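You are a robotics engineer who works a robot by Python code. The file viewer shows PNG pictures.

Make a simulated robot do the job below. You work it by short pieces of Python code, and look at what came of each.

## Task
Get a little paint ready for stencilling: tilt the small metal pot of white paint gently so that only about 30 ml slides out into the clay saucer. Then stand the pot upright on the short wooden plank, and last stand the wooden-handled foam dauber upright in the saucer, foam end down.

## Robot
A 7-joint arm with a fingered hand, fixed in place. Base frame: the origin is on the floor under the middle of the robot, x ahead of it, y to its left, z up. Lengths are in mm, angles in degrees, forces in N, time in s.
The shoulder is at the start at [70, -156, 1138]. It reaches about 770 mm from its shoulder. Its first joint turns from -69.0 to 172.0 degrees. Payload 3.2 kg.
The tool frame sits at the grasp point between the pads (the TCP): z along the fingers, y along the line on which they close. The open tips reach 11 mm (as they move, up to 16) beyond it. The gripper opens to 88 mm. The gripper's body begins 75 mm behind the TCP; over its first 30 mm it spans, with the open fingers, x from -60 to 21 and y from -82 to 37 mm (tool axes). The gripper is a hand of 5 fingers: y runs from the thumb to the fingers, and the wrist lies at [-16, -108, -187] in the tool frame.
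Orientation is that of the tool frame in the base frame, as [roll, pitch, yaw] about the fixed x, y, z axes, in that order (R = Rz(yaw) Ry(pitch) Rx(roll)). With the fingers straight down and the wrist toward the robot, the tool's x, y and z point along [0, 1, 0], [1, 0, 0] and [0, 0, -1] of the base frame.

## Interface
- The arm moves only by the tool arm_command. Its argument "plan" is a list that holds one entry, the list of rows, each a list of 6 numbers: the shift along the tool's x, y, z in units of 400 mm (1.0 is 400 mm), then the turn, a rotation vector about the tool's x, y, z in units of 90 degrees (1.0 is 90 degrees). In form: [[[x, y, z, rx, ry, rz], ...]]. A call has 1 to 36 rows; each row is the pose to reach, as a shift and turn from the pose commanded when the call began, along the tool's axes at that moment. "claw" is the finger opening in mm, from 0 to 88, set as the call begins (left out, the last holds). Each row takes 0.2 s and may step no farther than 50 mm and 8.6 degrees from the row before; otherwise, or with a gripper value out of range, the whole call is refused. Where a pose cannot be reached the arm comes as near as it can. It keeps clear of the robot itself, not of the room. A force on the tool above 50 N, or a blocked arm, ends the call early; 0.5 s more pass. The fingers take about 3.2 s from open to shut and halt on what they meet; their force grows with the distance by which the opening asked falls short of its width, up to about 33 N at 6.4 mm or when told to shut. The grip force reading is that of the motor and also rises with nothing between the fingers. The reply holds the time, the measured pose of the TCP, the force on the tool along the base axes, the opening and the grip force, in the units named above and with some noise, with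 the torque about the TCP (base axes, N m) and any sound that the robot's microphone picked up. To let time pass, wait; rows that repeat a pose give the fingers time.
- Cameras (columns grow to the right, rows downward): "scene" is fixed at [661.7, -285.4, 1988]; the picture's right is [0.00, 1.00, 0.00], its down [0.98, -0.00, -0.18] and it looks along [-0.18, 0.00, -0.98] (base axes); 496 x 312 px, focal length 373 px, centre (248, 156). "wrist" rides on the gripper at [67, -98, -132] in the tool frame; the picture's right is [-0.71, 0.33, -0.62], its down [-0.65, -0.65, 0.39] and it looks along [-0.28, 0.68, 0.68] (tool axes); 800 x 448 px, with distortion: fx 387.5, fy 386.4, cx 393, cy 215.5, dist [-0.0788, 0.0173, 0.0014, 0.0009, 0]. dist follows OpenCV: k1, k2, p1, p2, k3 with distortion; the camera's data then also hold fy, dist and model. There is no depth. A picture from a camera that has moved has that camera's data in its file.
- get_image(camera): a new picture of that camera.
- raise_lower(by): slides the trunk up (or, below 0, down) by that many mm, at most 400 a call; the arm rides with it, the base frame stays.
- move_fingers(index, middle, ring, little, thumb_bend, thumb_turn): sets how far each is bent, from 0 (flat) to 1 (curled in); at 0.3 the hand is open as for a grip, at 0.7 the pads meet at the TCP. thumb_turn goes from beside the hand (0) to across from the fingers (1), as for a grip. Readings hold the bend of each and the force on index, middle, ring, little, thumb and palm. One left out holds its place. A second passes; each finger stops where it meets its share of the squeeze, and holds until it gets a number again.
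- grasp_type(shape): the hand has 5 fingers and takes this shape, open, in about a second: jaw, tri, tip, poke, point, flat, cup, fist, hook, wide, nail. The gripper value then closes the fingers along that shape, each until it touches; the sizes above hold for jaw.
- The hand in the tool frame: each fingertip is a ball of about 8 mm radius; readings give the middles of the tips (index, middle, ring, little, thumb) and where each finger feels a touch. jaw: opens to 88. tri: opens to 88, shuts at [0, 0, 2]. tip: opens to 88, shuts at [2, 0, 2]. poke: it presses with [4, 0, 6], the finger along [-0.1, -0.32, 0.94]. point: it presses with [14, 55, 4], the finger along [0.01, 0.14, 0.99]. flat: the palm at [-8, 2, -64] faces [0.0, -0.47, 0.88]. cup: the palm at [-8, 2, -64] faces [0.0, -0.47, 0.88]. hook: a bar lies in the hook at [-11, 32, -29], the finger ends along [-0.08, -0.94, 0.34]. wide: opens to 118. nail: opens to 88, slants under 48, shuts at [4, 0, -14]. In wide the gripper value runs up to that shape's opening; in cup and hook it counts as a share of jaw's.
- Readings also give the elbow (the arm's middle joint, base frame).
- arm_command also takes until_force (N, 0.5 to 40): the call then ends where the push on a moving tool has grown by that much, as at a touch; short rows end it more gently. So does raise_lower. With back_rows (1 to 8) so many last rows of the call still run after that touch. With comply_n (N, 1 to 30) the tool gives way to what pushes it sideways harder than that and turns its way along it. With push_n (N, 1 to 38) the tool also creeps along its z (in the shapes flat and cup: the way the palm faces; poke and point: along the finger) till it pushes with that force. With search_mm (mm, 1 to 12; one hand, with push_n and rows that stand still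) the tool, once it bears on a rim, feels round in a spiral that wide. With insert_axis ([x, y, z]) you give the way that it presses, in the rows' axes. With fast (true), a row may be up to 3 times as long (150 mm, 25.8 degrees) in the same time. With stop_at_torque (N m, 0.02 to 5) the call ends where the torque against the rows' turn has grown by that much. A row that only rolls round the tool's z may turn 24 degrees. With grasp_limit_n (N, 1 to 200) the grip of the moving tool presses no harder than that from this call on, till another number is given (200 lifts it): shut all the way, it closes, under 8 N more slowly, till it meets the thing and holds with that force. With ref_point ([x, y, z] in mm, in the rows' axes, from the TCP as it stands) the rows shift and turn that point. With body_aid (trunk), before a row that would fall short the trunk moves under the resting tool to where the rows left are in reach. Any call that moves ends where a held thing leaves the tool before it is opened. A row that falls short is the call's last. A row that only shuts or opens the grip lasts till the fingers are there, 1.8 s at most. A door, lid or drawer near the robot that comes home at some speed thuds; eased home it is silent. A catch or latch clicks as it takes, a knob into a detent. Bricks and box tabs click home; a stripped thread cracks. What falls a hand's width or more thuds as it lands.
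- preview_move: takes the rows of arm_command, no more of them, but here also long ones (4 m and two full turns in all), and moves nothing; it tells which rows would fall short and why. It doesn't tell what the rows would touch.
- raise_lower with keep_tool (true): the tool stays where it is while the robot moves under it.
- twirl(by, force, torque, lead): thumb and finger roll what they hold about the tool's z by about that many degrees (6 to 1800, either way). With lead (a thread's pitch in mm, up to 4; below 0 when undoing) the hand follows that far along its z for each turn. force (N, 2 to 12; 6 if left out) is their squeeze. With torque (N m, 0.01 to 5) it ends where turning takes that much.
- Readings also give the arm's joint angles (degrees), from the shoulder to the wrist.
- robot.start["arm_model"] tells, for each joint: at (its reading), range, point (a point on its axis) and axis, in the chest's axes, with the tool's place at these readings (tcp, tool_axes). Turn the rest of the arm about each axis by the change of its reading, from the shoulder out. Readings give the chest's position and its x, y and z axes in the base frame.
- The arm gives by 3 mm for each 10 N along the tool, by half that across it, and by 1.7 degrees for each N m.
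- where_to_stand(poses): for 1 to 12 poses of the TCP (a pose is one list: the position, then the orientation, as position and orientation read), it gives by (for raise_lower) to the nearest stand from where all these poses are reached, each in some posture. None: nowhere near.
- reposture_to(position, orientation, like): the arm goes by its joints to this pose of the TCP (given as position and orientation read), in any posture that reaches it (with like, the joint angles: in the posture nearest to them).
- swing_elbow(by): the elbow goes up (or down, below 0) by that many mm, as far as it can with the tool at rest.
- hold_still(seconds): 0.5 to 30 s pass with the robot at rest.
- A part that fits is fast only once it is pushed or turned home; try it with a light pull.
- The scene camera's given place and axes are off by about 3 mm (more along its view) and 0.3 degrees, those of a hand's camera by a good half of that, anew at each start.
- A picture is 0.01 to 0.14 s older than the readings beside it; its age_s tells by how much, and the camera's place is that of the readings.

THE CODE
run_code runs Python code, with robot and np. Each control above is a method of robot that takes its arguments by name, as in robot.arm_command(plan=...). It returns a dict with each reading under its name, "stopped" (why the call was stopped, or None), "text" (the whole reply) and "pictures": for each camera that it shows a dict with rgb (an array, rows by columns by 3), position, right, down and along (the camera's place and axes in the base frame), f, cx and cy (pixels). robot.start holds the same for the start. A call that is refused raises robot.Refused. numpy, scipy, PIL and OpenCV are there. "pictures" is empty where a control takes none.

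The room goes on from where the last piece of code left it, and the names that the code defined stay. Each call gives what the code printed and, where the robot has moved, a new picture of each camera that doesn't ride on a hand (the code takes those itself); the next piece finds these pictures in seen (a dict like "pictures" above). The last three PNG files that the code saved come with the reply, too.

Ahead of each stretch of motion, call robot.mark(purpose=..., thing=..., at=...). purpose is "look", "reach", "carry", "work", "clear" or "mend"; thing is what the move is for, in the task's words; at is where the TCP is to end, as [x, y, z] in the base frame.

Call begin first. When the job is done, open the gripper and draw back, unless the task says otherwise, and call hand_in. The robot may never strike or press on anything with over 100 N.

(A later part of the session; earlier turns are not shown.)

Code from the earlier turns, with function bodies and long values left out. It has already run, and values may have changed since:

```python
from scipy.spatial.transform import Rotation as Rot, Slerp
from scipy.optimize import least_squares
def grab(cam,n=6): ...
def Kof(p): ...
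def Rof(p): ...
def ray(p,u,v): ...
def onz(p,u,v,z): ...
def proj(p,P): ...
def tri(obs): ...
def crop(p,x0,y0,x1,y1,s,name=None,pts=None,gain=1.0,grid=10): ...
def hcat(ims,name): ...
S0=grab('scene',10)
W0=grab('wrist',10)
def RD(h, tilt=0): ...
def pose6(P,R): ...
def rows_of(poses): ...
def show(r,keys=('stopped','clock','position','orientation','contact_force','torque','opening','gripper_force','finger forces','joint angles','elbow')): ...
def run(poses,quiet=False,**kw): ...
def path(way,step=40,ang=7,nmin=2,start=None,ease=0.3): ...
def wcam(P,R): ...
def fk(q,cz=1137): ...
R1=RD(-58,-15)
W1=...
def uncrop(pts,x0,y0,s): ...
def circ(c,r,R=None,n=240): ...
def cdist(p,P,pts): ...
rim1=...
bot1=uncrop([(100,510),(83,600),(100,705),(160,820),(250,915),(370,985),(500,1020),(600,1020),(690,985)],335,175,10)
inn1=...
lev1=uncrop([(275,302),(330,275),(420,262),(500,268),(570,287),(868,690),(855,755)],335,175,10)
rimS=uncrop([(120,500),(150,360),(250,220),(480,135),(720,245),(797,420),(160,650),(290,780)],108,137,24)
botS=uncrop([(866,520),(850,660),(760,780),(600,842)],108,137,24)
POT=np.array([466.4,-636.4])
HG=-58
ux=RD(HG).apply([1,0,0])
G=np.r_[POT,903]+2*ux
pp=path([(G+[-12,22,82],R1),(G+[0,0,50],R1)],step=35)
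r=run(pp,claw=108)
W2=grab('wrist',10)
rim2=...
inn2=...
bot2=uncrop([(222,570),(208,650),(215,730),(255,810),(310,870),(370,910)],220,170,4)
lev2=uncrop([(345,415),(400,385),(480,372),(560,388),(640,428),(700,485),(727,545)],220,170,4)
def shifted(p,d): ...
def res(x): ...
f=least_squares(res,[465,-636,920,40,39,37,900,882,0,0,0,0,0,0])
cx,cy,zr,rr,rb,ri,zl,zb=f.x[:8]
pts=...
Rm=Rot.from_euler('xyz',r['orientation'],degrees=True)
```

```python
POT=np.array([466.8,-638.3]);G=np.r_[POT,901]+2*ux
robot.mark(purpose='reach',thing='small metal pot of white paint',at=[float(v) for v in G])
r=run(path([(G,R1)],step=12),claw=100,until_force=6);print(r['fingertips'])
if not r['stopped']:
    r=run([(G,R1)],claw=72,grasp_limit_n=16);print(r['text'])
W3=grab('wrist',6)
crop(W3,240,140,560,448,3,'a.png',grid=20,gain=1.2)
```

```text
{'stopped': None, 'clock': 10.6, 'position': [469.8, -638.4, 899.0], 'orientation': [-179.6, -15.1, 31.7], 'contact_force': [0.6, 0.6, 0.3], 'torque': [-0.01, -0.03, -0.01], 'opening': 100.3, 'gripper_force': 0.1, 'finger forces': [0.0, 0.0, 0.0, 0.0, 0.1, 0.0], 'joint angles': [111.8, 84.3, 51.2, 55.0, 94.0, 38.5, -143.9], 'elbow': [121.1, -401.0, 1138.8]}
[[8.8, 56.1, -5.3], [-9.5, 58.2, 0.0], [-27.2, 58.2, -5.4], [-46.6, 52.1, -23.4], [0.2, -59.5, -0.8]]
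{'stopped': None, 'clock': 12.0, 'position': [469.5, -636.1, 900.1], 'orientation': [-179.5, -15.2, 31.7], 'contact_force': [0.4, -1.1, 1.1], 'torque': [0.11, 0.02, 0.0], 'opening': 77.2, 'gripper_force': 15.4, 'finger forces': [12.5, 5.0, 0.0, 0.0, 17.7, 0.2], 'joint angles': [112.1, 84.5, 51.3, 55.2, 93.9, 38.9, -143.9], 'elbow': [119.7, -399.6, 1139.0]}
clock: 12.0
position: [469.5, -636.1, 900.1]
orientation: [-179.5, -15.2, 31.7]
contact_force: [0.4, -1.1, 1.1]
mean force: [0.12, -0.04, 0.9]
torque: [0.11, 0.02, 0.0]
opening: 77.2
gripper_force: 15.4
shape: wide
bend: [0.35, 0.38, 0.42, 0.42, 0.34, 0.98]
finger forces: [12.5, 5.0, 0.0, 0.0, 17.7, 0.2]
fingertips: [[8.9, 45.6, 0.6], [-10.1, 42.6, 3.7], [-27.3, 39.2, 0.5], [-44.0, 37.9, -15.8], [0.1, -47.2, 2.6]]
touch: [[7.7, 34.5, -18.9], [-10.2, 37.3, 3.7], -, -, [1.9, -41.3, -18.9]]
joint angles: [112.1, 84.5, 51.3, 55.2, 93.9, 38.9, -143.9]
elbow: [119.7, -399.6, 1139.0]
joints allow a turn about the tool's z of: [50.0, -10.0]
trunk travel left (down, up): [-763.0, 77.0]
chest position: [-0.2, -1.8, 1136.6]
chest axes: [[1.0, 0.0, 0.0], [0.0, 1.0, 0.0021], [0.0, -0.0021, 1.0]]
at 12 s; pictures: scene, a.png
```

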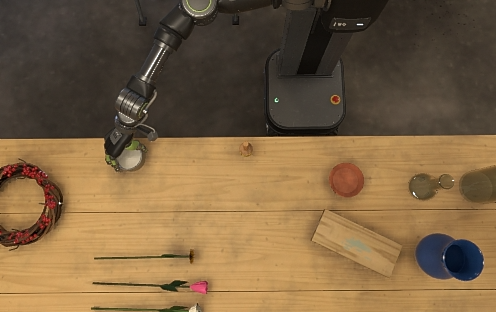

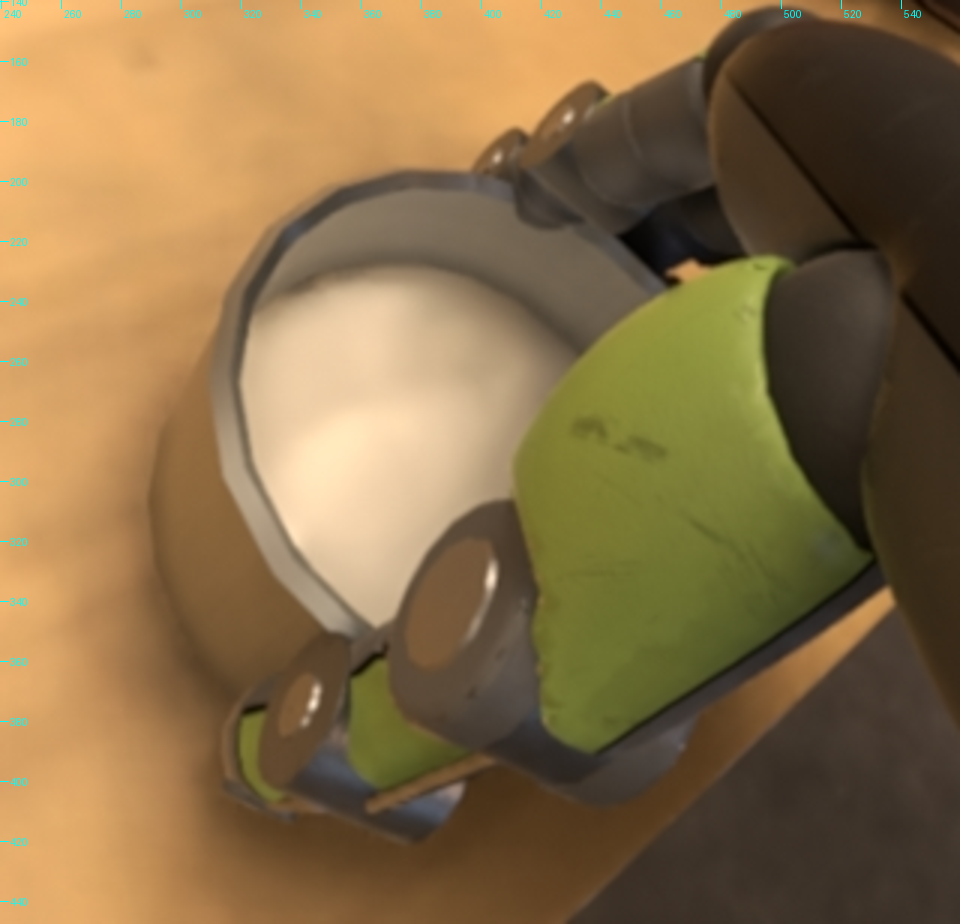

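```python
r3=r
robot.mark(purpose='carry',thing='small metal pot of white paint',at=[520,-75,960])
r=run(path([(G+[2,2,30],R1),(G+[15,30,65],RD(-55,-15))],step=18));print(r['text'])
r4=r
W4=grab('wrist',8)
crop(W4,240,140,560,448,3,'a.png',grid=20,gain=1.2)
```

```text
{'stopped': None, 'clock': 13.6, 'position': [482.9, -609.0, 966.7], 'orientation': [-179.9, -15.0, 35.0], 'contact_force': [0.5, -0.4, -1.8], 'torque': [-0.01, -0.03, 0.01], 'opening': 78.1, 'gripper_force': 15.9, 'finger forces': [12.5, 5.4, 0.1, 0.0, 18.1, 0.0], 'joint angles': [122.7, 88.2, 57.5, 64.2, 81.2, 52.1, -141.0], 'elbow': [104.0, -403.7, 1140.2]}
clock: 13.6
position: [482.9, -609.0, 966.7]
orientation: [-179.9, -15.0, 35.0]
contact_force: [0.5, -0.4, -1.8]
torque: [-0.01, -0.03, 0.01]
opening: 78.1
gripper_force: 15.9
shape: wide
bend: [0.35, 0.38, 0.43, 0.44, 0.34, 0.98]
finger forces: [12.5, 5.4, 0.1, 0.0, 18.1, 0.0]
fingertips: [[8.9, 45.6, 0.6], [-10.1, 42.6, 3.7], [-27.1, 38.0, 0.2], [-43.7, 37.1, -14.2], [0.1, -47.2, 2.6]]
touch: [[7.7, 34.2, -17.7], [-9.7, 37.6, 3.7], -, -, [1.4, -42.3, -18.6]]
joint angles: [122.7, 88.2, 57.5, 64.2, 81.2, 52.1, -141.0]
elbow: [104.0, -403.7, 1140.2]
joints allow a turn about the tool's z of: [60.0, -10.0]
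trunk travel left (down, up): [-763.0, 77.0]
chest position: [1.7, -1.7, 1137.4]
chest axes: [[1.0, 0.0, -0.0006], [0.0, 1.0, 0.0027], [0.0006, -0.0027, 1.0]]
at 14 s; pictures: scene, a.png
```

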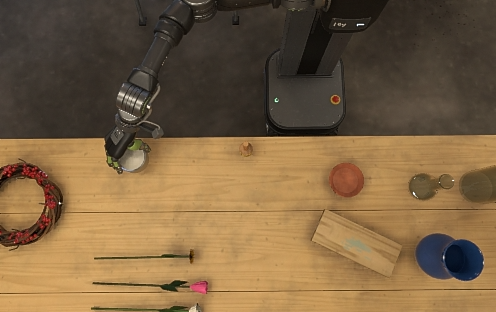

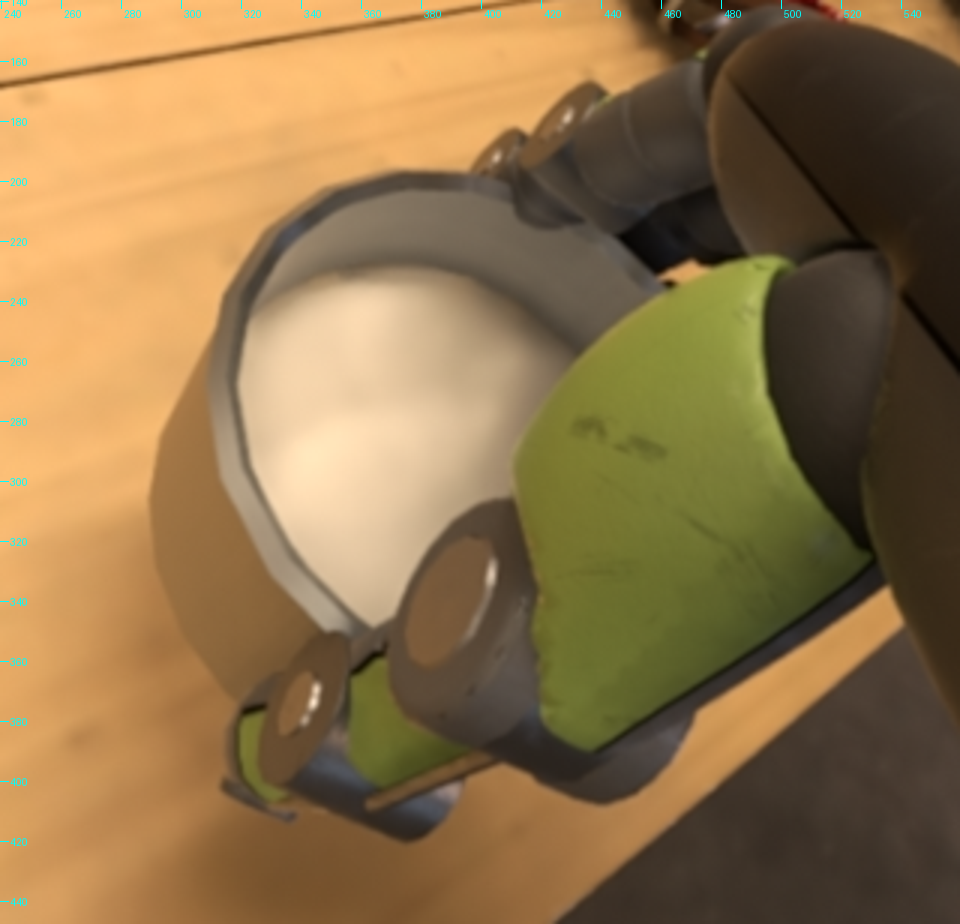

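```python
crop(W4,280,185,470,385,6,'a.png',grid=20,gain=1.3)
crop(W0,345,245,420,330,10,'b.png',gain=1.3)
crop(S0,324,158,368,202,20,'c.png',gain=1.3,grid=5)
```

```text
at 14 s; pictures: a.png, b.png, c.png
```

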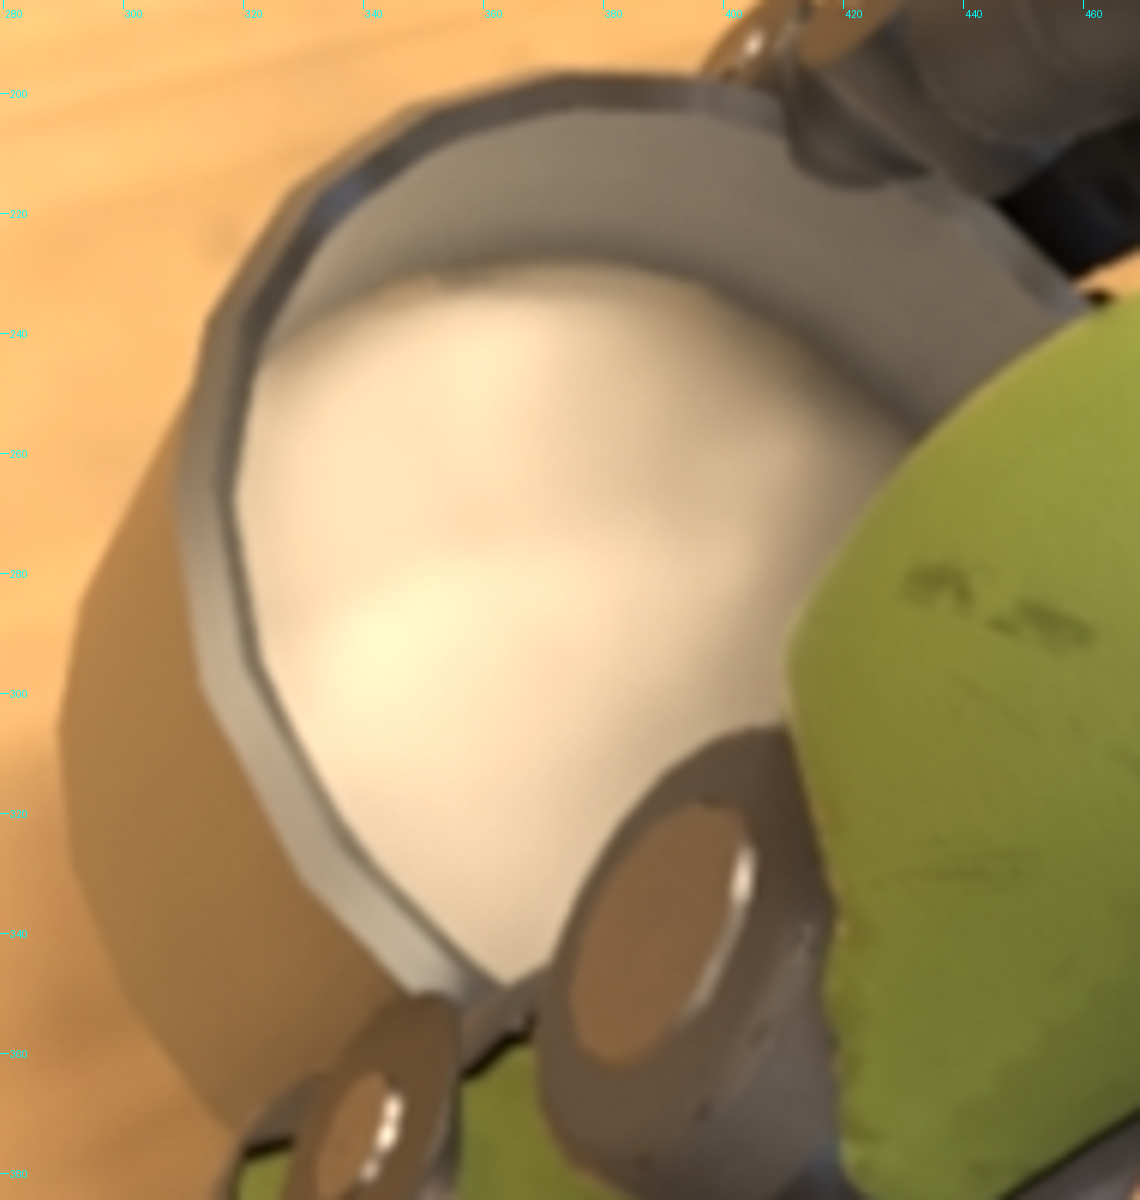

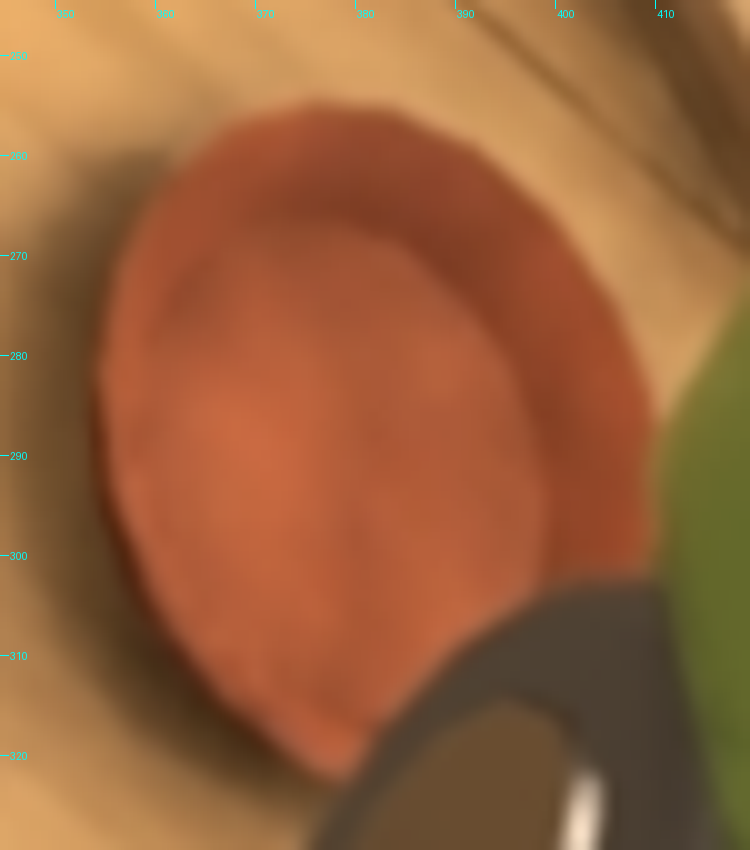

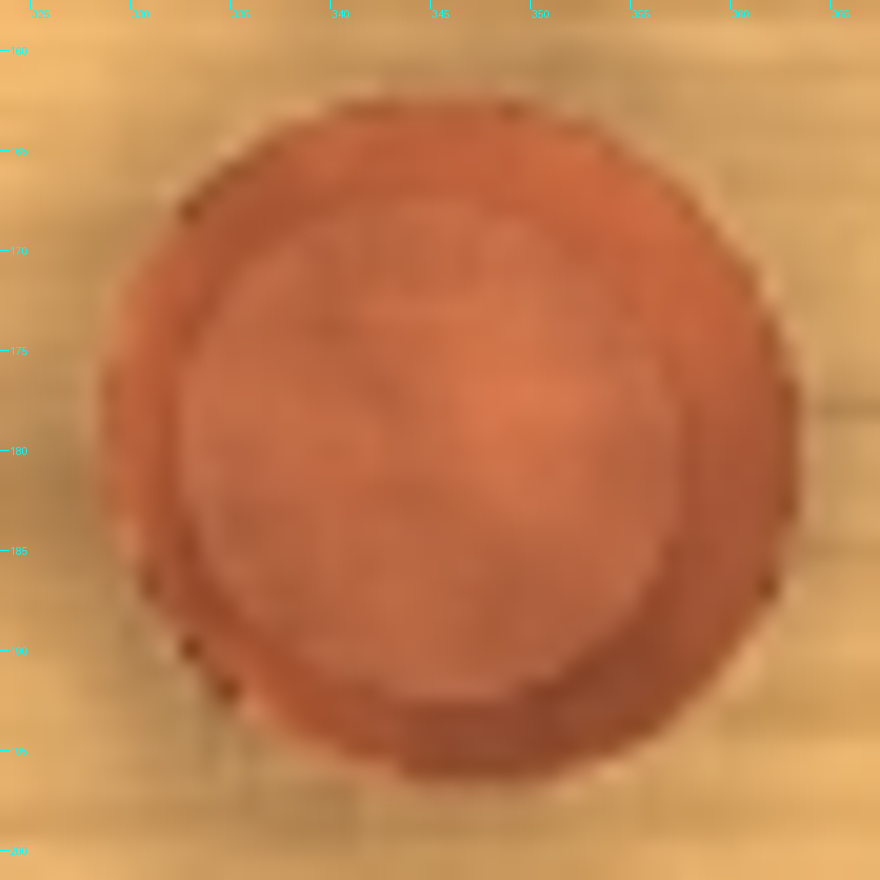

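```python
rim4=uncrop([(700,76),(620,71),(480,84),(345,143),(245,255),(188,400),(184,590),(250,785),(355,935),(1030,235),(1075,280)],280,185,6)
inn4=uncrop([(640,111),(500,128),(375,190),(288,295),(245,425),(247,575),(300,740),(400,897),(480,968)],280,185,6)
bot4=uncrop([(68,665),(64,795),(98,930),(168,1065),(220,1120)],280,185,6)
lev4=uncrop([(290,335),(380,285),(480,262),(580,256),(700,283),(800,345),(900,420)],280,185,6)
WT=wcam([0,0,0],Rot.identity())   # camera in tool frame
Rg=Rot.from_euler('xyz',r3['orientation'],degrees=True);Pg=np.array(r3['position'])
WG=wcam(Pg,Rg)
def res(x,rr):
    cx,cy,zr,ri,h,dl,a,b=x;R=Rot.from_rotvec([a,b,0],degrees=True);c=np.array([cx,cy,zr]);n=R.apply([0,0,1])
    return np.r_[cdist(WG,circ(c,rr,R),rim4),cdist(WG,circ(c,ri,R),inn4),cdist(WG,circ(c-h*n,rr,R),bot4),cdist(WG,circ(c-dl*n,ri,R),lev4),a/2,b/2]
for rr in (39,40,41):
    f=least_squares(res,[467,-637,918,37,40,20,0,0],args=(rr,));print(rr,f.x,f.fun.std(),Rg.inv().apply(f.x[:3]-Pg))
print('touch',Pg+Rg.apply([[7.7, 34.3, -18.3], [-10, 37.5, 3.7],[1.6, -41.8, -18.7]]))
srim0=uncrop([(320,98),(400,107),(480,148),(560,220),(620,315),(655,410),(225,130),(160,190),(118,270),(100,370),(115,490),(160,610),(230,705),(320,778)],345,245,10)
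sfl0=uncrop([(320,220),(400,243),(470,310),(520,390),(547,490),(540,570),(220,245),(160,330)],345,245,10)
srimS=uncrop([(450,93),(600,125),(730,240),(802,440),(770,610),(650,745),(480,785),(300,742),(160,610),(98,430),(150,255),(290,132)],324,158,20)
sflS=uncrop([(178,440),(215,575),(320,670),(450,700),(560,668),(650,580),(682,450),(430,197),(250,255)],324,158,20)
def res(x):
    cx,cy,zr,rr,zf,rf=x[:6];S=shifted(S0,x[6:9])
    return np.r_[cdist(W0,circ([cx,cy,zr],rr),srim0),cdist(W0,circ([cx,cy,zf],rf),sfl0),cdist(S,circ([cx,cy,zr],rr),srimS),cdist(S,circ([cx,cy,zf],rf),sflS),x[6:9]/4]
f=least_squares(res,[531,5,897,52,885,38,0,0,0]);print(f.x,f.fun.std())
```

```text
39 [ 463.41 -629.47  924.93   35.33   34.13   20.56    0.13    0.58] 0.4842004640657107 [  4.87  -9.06 -24.33]
40 [ 463.92 -631.81  921.82   36.23   35.     21.09    0.13    0.58] 0.4842004875946967 [  3.29  -6.77 -21.56]
41 [ 464.43 -634.15  918.72   37.14   35.88   21.62    0.13    0.58] 0.48420047488467427 [  1.71  -4.49 -18.79]
touch [[ 489.91 -663.99  919.49]
 [ 481.88 -672.49  893.59]
 [ 444.68 -602.49  918.92]]
[532.85   5.18 898.07  51.58 885.78  37.17   1.71   1.7    0.17] 0.23433251684618603
at 14 s; pictures: none, as the robot has not moved
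```

```python
SAU=np.array([532.3,4.5])
CR=np.array([1.5,-3.8,-18.8])  # rim centre in tool
UT=R1.inv().apply(ux);NT=R1.inv().apply([0,0,1])
LIP=CR+40*UT
HP=-5
up=RD(HP).apply([1,0,0])
def pourpose(th,back=10,dz=0):
    R=RD(HP,th-15);L=np.r_[SAU,908+38*np.cos(np.radians(th))+dz]-back*up
    return (L-R.apply(LIP),R)
pa=pourpose(10,back=12,dz=4)
pp=path([([510,-440,1025],RD(-42,-15)),([525,-200,1025],RD(-17,-15)),(pa[0]+[0,-22,32],RD(HP-2,-14)),pa],step=40,ang=5,ease=.35)
print(len(pp))
t=robot.preview_move(plan=[rows_of(pp+[pourpose(a) for a in (18,26,34,42,50,58,66,74,82)])])['text'];print(t)
if t.startswith('every'):
    robot.mark(purpose='carry',thing='small metal pot of white paint',at=[float(v) for v in pa[0]])
    r=run(pp)
    r=robot.hold_still(seconds=3);print(r['text']);r5=r
    W5=grab('wrist',8)
    pts=np.r_[proj(W5,circ([*SAU,898],51.5,n=60)),proj(W5,circ([*SAU,886],37.2,n=60))]
    crop(W5,150,100,500,400,4,'a.png',grid=20,gain=1.3,pts=pts)
```

```text
24
every row is in reach
fingertips at the last pose, as now bent (base frame): [[578.0, -30.0, 939.0], [574.0, -41.0, 955.0], [569.0, -43.0, 972.0], [570.0, -36.0, 993.0], [485.0, -27.0, 946.0]]
{'stopped': None, 'clock': 19.3, 'position': [532.2, -45.8, 935.5], 'orientation': [179.9, -5.1, 84.9], 'contact_force': [0.2, 0.0, -1.5], 'torque': [0.03, 0.01, -0.02], 'opening': 80.6, 'gripper_force': 16.1, 'finger forces': [10.6, 6.6, 0.0, 0.0, 17.2, 0.0], 'joint angles': [115.5, 43.0, 59.2, 110.9, 64.9, 57.2, -95.3], 'elbow': [252.2, -306.1, 1210.4]}
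clock: 22.3
position: [532.3, -45.9, 935.6]
orientation: [179.9, -5.1, 84.9]
contact_force: [0.4, -0.6, -1.2]
mean force: [0.09, 0.03, -1.83]
torque: [0.02, -0.02, -0.01]
opening: 78.1
gripper_force: 16.1
shape: wide
bend: [0.34, 0.38, 0.43, 0.44, 0.34, 0.98]
finger forces: [10.8, 6.2, 0.1, 0.0, 17.2, 0.1]
fingertips: [[9.9, 45.9, -0.1], [-10.1, 42.6, 3.7], [-27.1, 38.0, 0.2], [-43.7, 37.1, -14.2], [0.1, -48.5, 3.1]]
touch: [[8.7, 34.9, -17.5], [-9.6, 37.2, 4.4], -, -, [2.2, -41.9, -19.1]]
joint angles: [115.5, 43.0, 59.2, 110.9, 64.9, 57.2, -95.3]
elbow: [252.2, -306.1, 1210.4]
trunk travel left (down, up): [-763.0, 77.0]
chest position: [1.6, -2.2, 1136.4]
chest axes: [[1.0, 0.0, -0.0011], [0.0, 1.0, 0.0011], [0.0011, -0.0011, 1.0]]
at 22 s; pictures: scene, a.png
```

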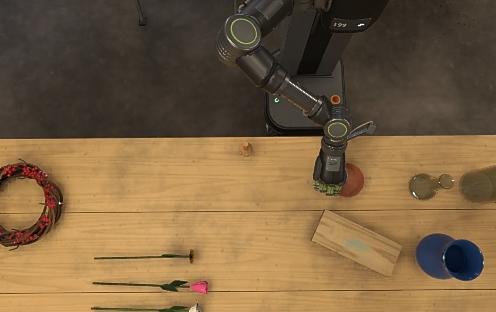

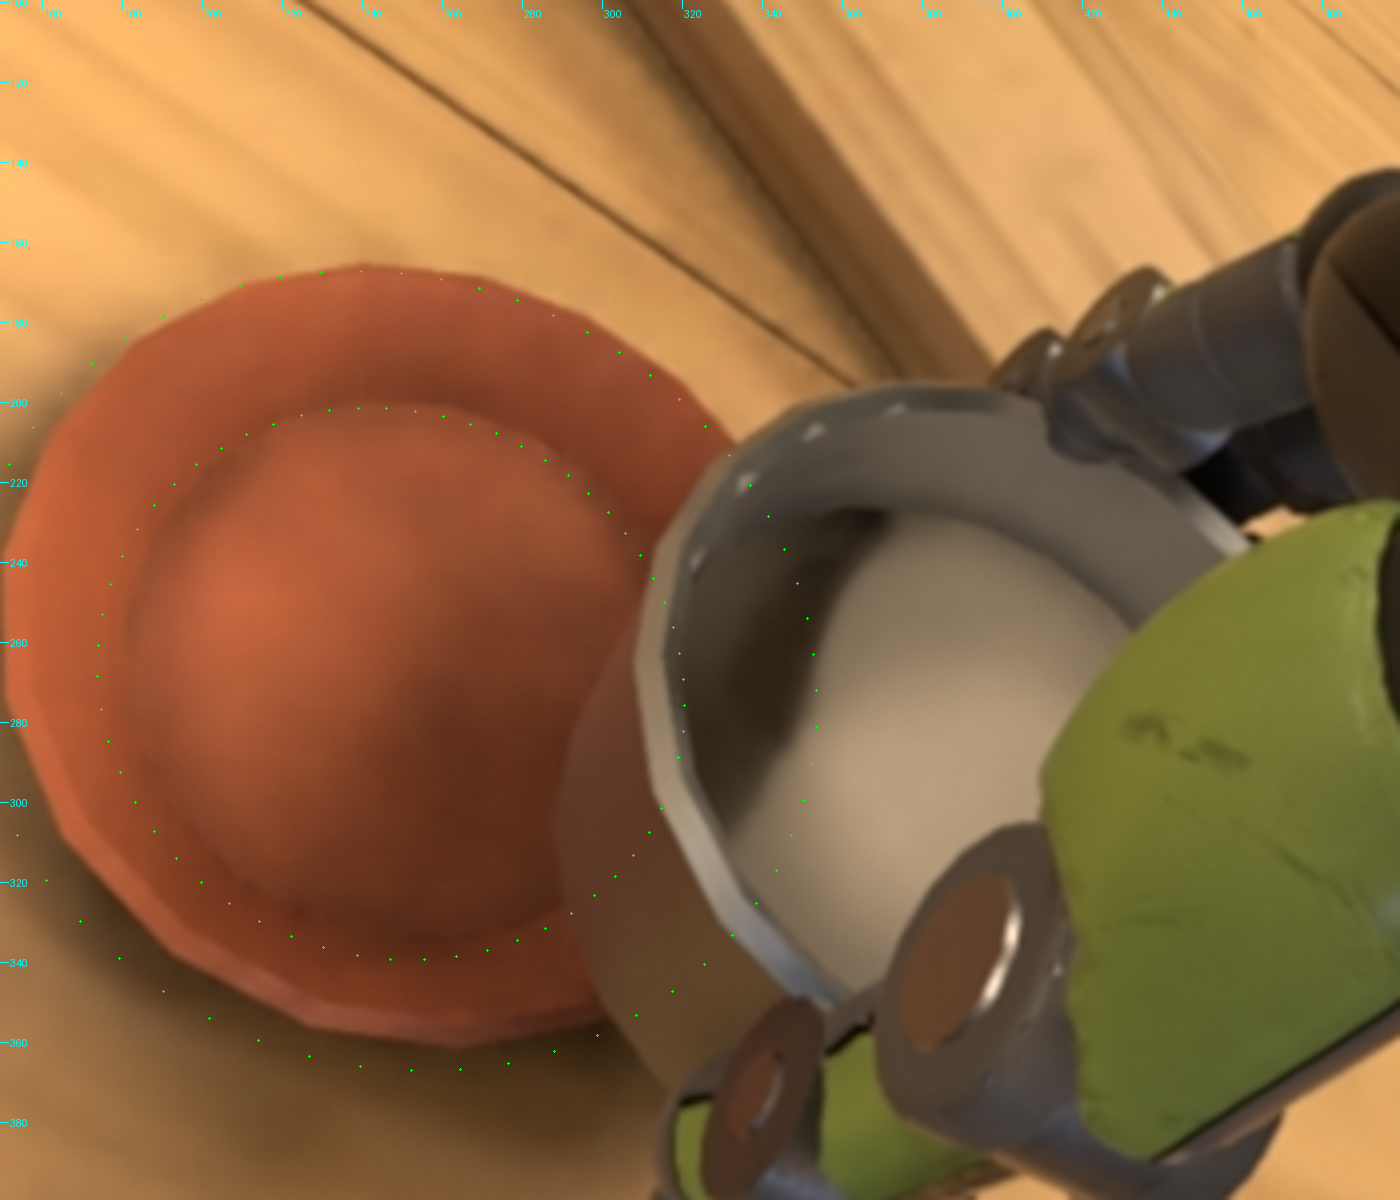

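```python
TH=[10.]
def tiltposes(th0,th1,rate,**kw):
    n=max(2,int(np.ceil(abs(th1-th0)/rate/0.2)));t=(np.arange(n)+1)/n;s=.5*t+.5*(1-np.cos(np.pi*t))/2
    return [pourpose(th0+(th1-th0)*k,**kw) for k in s]
def tilt(th,rate=10,hold=0,**kw):
    ps=tiltposes(TH[0],th,rate,**kw);ps+=[ps[-1]]*hold
    robot.mark(purpose='work',thing='pour white paint into the clay saucer',at=[float(v) for v in ps[-1][0]])
    r=run(ps);TH[0]=th;print('mean',r.get('mean force'));return r
r=tilt(33,rate=10,back=12,dz=1);r6=r
W6=grab('wrist',4)
crop(W6,150,100,500,400,4,'a.png',grid=20,gain=1.3)
```

```text
{'stopped': None, 'clock': 25.2, 'position': [532.3, -48.8, 945.6], 'orientation': [179.9, 18.0, 84.8], 'contact_force': [-0.6, 0.3, -1.6], 'torque': [-0.01, -0.04, -0.01], 'opening': 80.2, 'gripper_force': 16.2, 'finger forces': [10.0, 6.4, 0.0, 0.0, 16.3, 0.1], 'joint angles': [117.5, 26.2, 58.7, 102.7, 69.2, 75.4, -101.7], 'elbow': [285.3, -246.7, 1231.7]}
mean None
at 25 s; pictures: scene, a.png
```

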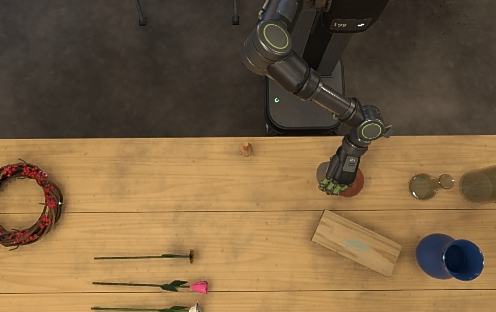

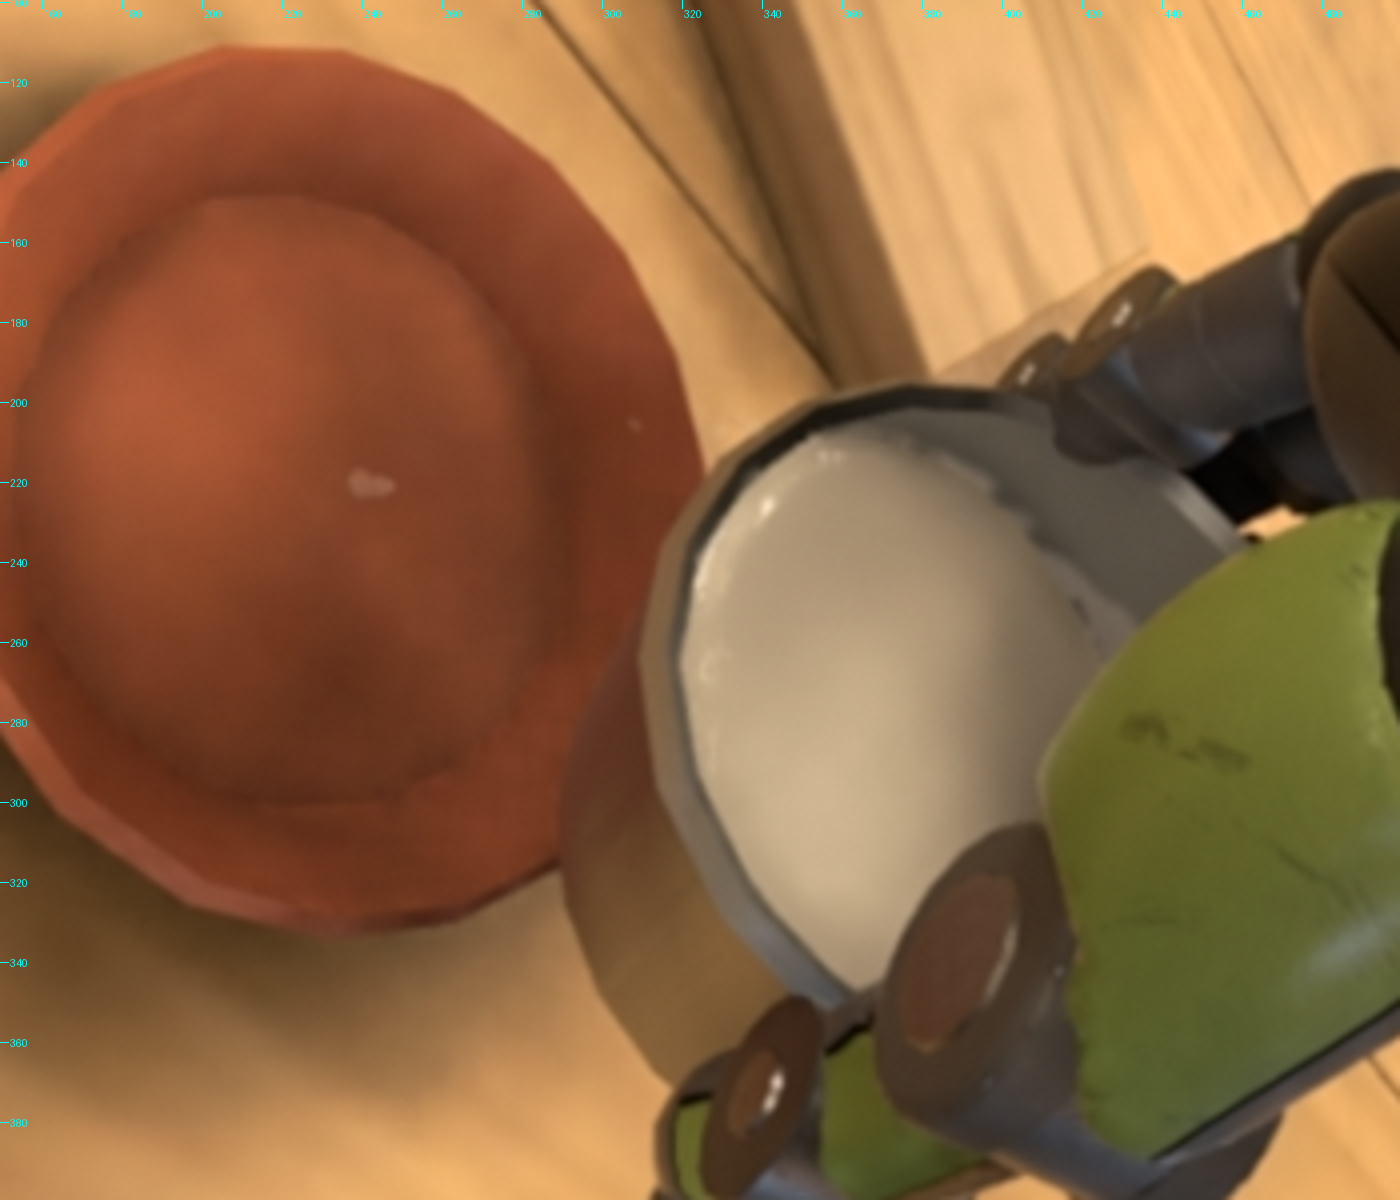

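```python
W7=grab('wrist',4)
crop(W7,100,80,450,380,4,'a.png',grid=20,gain=1.3)
crop(W6,105,100,345,345,5,'b.png',grid=20,gain=1.7)
```

```text
at 29 s; pictures: a.png, b.png
```

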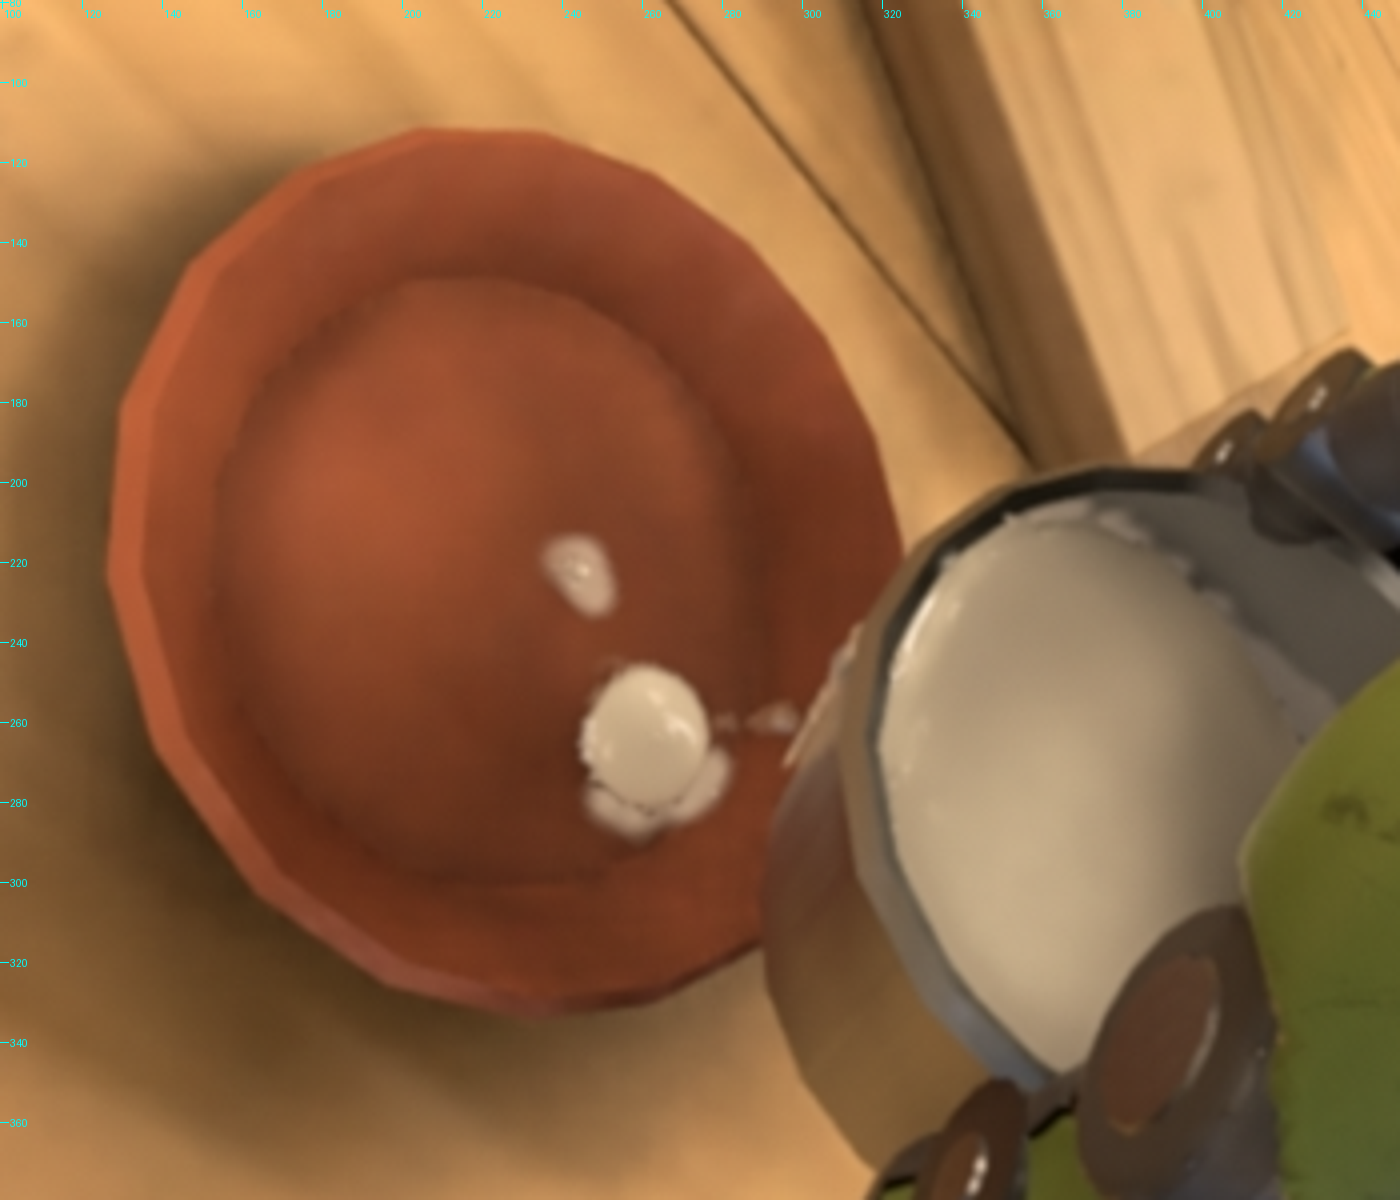

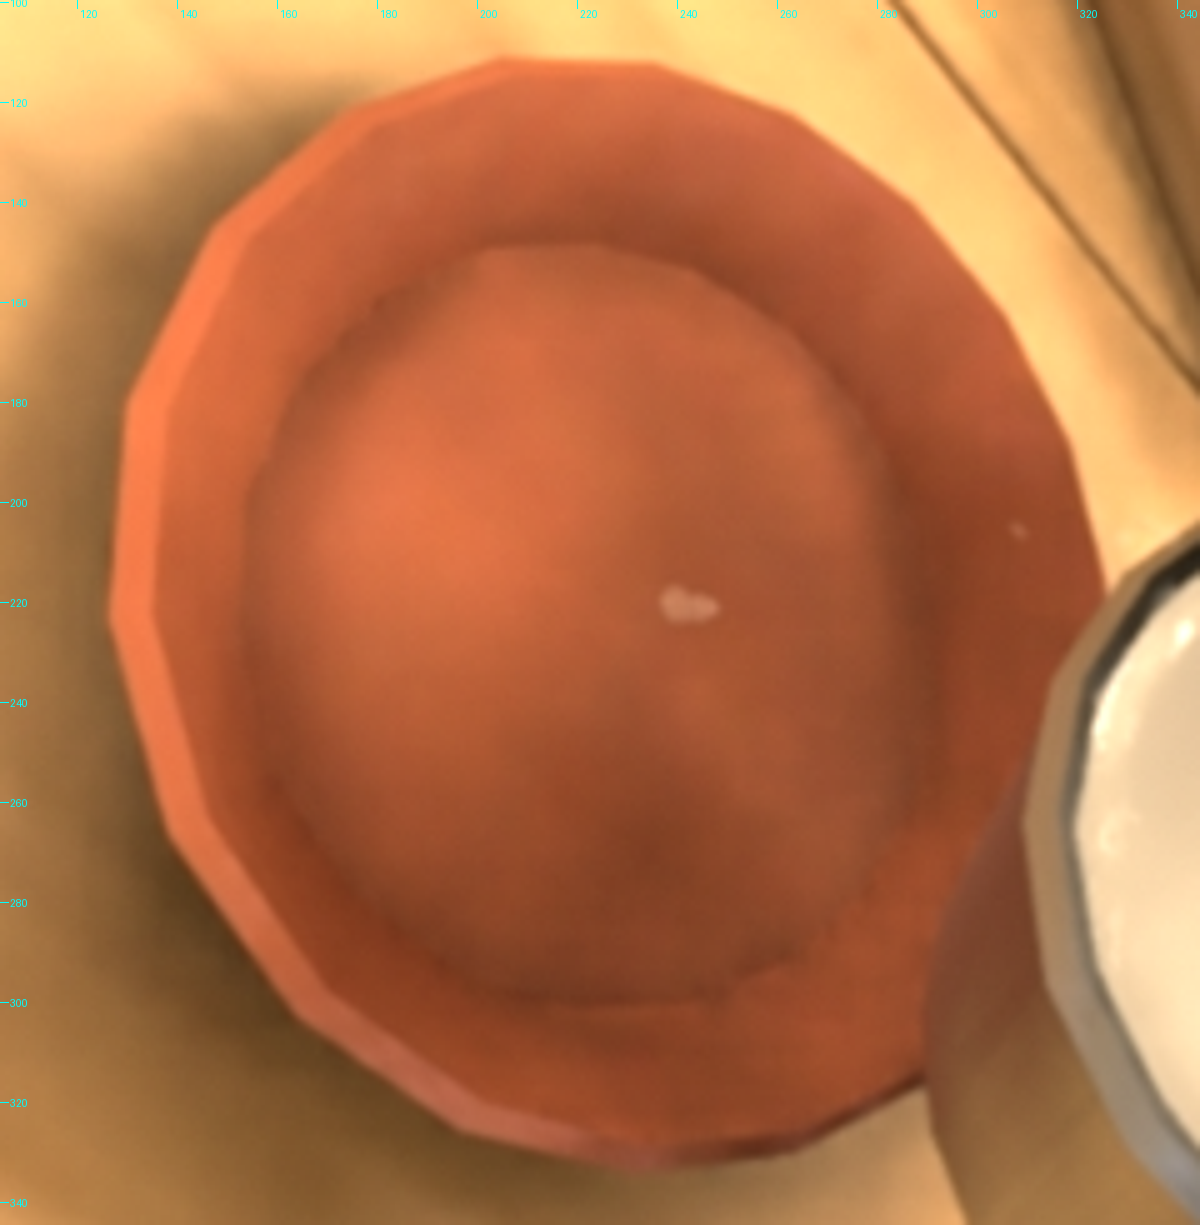

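```python
n=6;s=(1-np.cos(np.pi*(np.arange(n)+1)/n))/2
ps=[pourpose(33+7*k,back=12-17*k,dz=1) for k in s]
robot.mark(purpose='work',thing='pour white paint into the clay saucer',at=[float(v) for v in ps[-1][0]])
r=run(ps);TH[0]=40
Wa=grab('wrist',1)
r=robot.hold_still(seconds=2);print(r['clock'],r['mean force'])
W8=grab('wrist',2)
hcat([crop(Wa,100,80,450,380,2,grid=20,gain=1.3),crop(W8,100,80,450,380,2,grid=20,gain=1.3)],'a.png')
```

```text
{'stopped': None, 'clock': 30.5, 'position': [534.2, -30.2, 947.7], 'orientation': [179.9, 24.5, 84.7], 'contact_force': [0.0, 0.2, -2.0], 'torque': [0.0, 0.0, 0.03], 'opening': 77.9, 'gripper_force': 16.1, 'finger forces': [10.7, 6.2, 0.0, 0.1, 16.8, 0.0], 'joint angles': [116.4, 17.3, 59.0, 96.0, 71.4, 80.4, -103.7], 'elbow': [295.5, -206.0, 1232.5]}
32.6 [0.07, -0.12, -1.67]
at 33 s; pictures: scene, a.png
```

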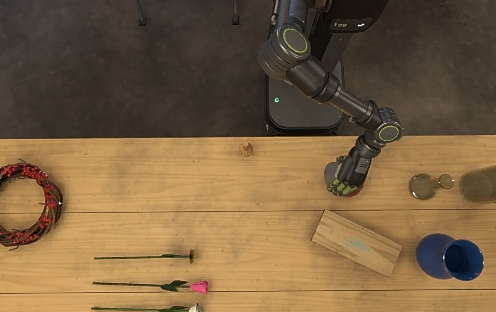

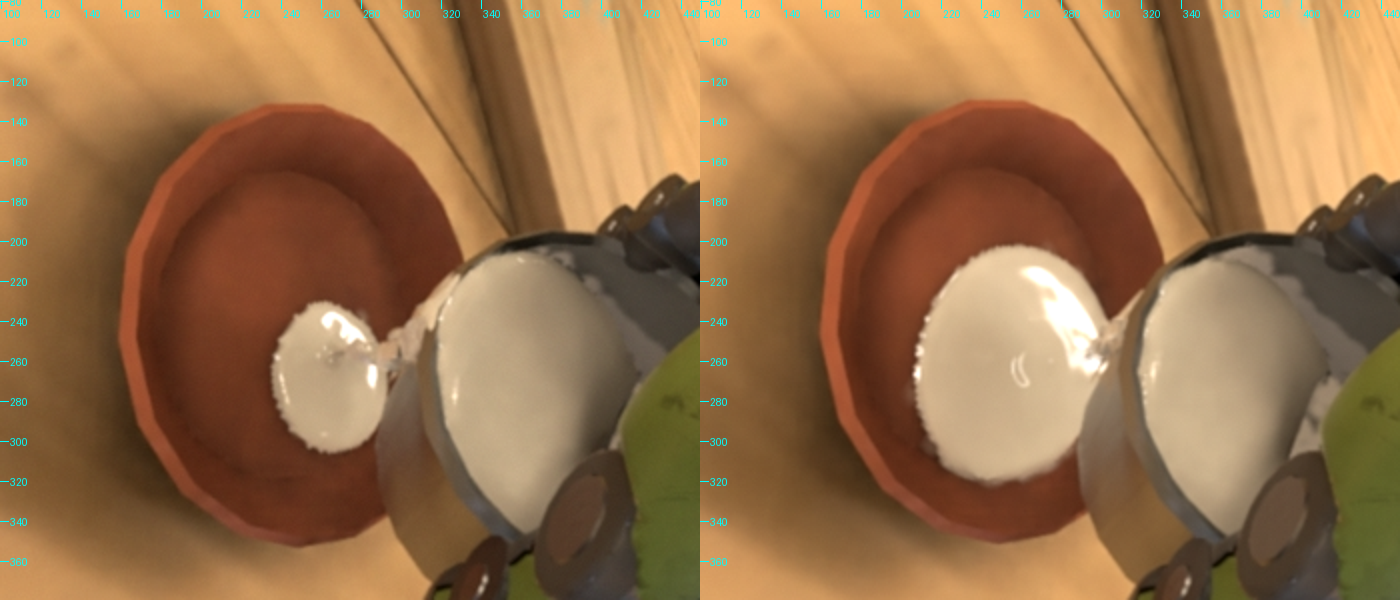

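```python
r=robot.hold_still(seconds=2);print(r['clock'],r['mean force'],r['orientation'],r['position'])
W9=grab('wrist',2)
crop(W9,130,110,450,380,4,'a.png',grid=20,gain=1.3)
v6=uncrop([(1072,445),(1005,313),(913,203),(795,115),(655,63),(502,57),(347,110),(215,228),(127,402),(109,615),(168,835),(295,1015),(462,1133),(640,1177),(800,1153)],105,100,5)
i6=uncrop([(372,130),(247,240),(168,407),(153,610),(208,817),(328,988),(485,1103),(650,1147),(803,1132)],105,100,5)
f6=uncrop([(480,251),(590,244),(700,272),(790,330),(855,410),(380,298),(300,380),(245,500),(242,640),(270,780),(360,905),(480,985),(610,1008),(720,1000),(805,960)],105,100,5)
v5=uncrop([(683,380),(588,315),(482,276),(362,263),(243,283),(135,342),(52,433),(4,555),(8,693),(63,833),(170,950),(308,1027),(462,1050)],150,100,4)
def poly(c,r,ph,k,N=20):
    a=np.radians(ph+360/N*np.array(k));return np.array(c)+np.c_[r*np.cos(a),r*np.sin(a),0*a]
for W,v in((W6,v6),(W5,v5)):
    q=np.array([onz(W,*p,897)[:2]-SAU for p in v]);print(np.degrees(np.arctan2(q[:,1],q[:,0])))
```

```text
38.0 [0.08, 0.14, -1.93] [180.0, 24.9, 84.7] [533.7, -29.9, 947.7]
[ -27.58  -10.69    5.61   22.32   39.37   56.82   75.1    93.86  113.05  132.68  153.01  173.11 -166.92 -147.33 -128.59]
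[ -10.24    6.92   23.57   41.26   58.9    77.01   95.    113.66  132.45  151.91  171.58 -169.02 -149.37]
at 38 s; pictures: scene, a.png
```

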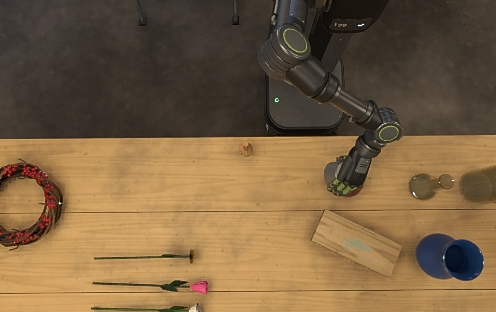

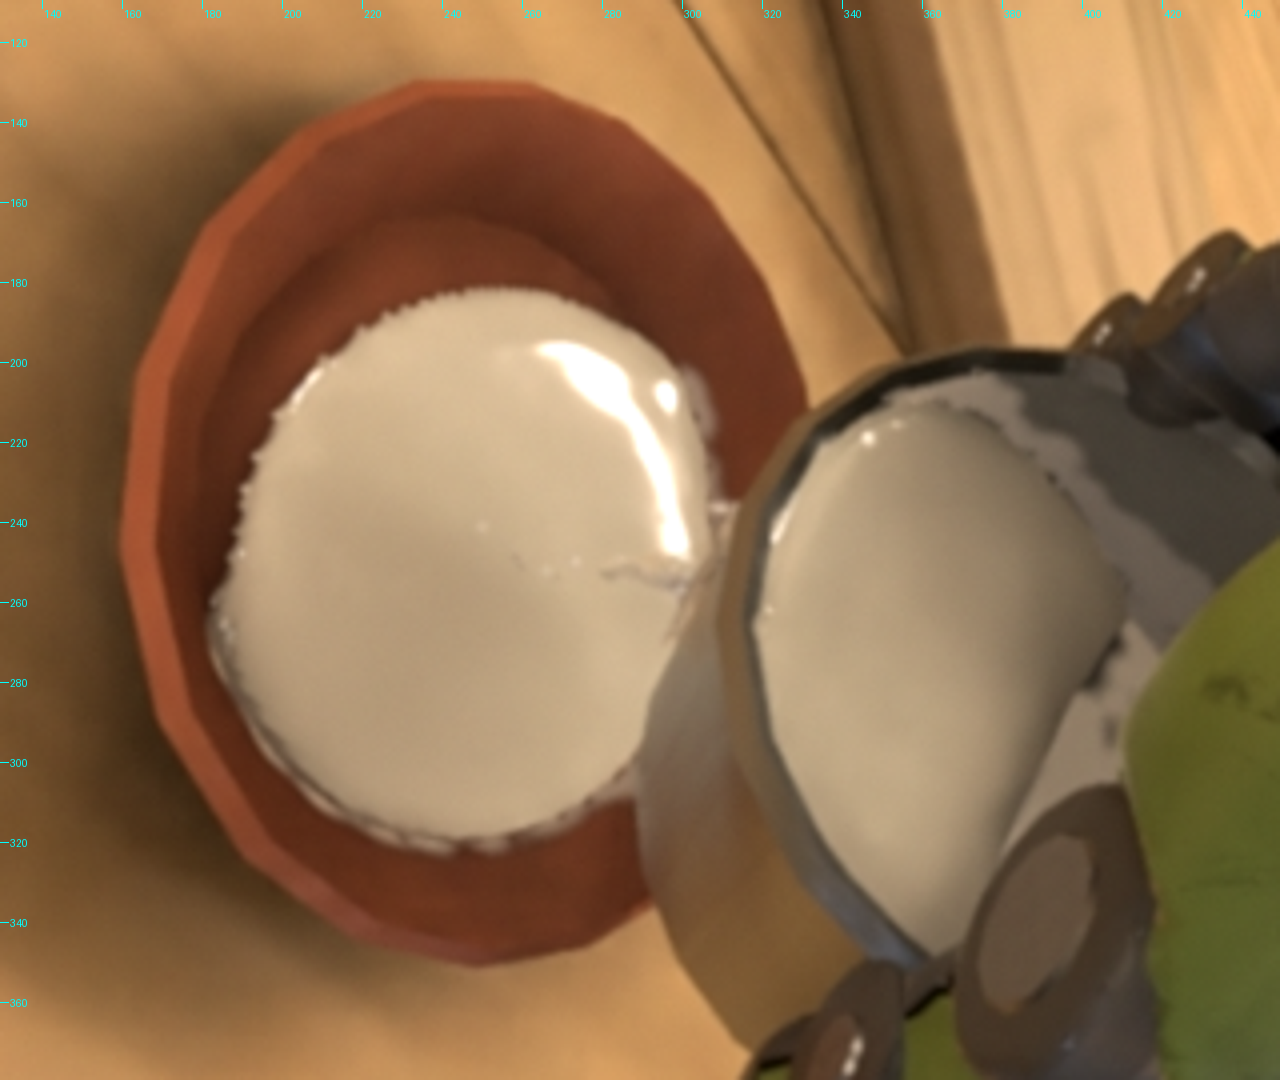

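```python
W10=grab('wrist',2)
crop(W10,130,110,450,380,4,'a.png',grid=20,gain=1.3)
v9=uncrop([(805,385),(765,280),(703,187),(625,120),(530,81),(417,80),(303,127),(203,226),(137,370),(119,545),(157,718),(243,858),(358,943),(478,968),(585,947)],130,110,4)
def camerr(p,e):
    q=dict(p);M=Rof(p);q['position']=p['position']+M@e[:3];M=M@Rot.from_rotvec(e[3:6],degrees=True).as_matrix();q['right'],q['down'],q['along']=M.T;return q
def pg(c,r,ph): return poly(c,r,ph,np.arange(21))
def res(x):
    cx,cy,zr,rr,ph,ri,zi,rf,zf=x[:9];e=x[9:15]
    A=shifted(camerr(W5,e),x[15:18]);B=shifted(camerr(W6,e),x[18:21]);C=shifted(camerr(W9,e),x[21:24]);D=camerr(W0,e);S=shifted(S0,x[24:27])
    c=[cx,cy,zr]
    return np.r_[(proj(A,poly(c,rr,ph,np.arange(1,14)))-v5).ravel(),(proj(B,poly(c,rr,ph,np.arange(15)))-v6).ravel(),(proj(C,poly(c,rr,ph,np.arange(15)))-v9).ravel(),
      (proj(B,poly([cx,cy,zi],ri,ph,np.arange(6,15)))-i6).ravel(),.6*cdist(B,pg([cx,cy,zf],rf,ph),f6),cdist(D,pg(c,rr,ph),srim0),cdist(S,pg(c,rr,ph),srimS),cdist(D,pg([cx,cy,zf],rf,ph),sfl0),cdist(S,pg([cx,cy,zf],rf,ph),sflS),e[:3]/4,e[3:]/.4,x[15:24]/1,x[24:27]/8]
fs=least_squares(res,np.r_[533,4,897,51,-32,48,897,37,885,np.zeros(18)]);print(fs.x,fs.fun.std())
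```

```text
[536.78   3.84 897.53  52.3  -27.28  49.94 898.98  38.   884.7   -0.48  -0.06  -2.72   0.24   0.28   0.24   0.31  -0.09   0.07  -0.1    0.55  -0.4   -0.56
  -0.13   0.04   5.91  -0.     0.94] 0.37699171796243786
at 42 s; pictures: a.png
```

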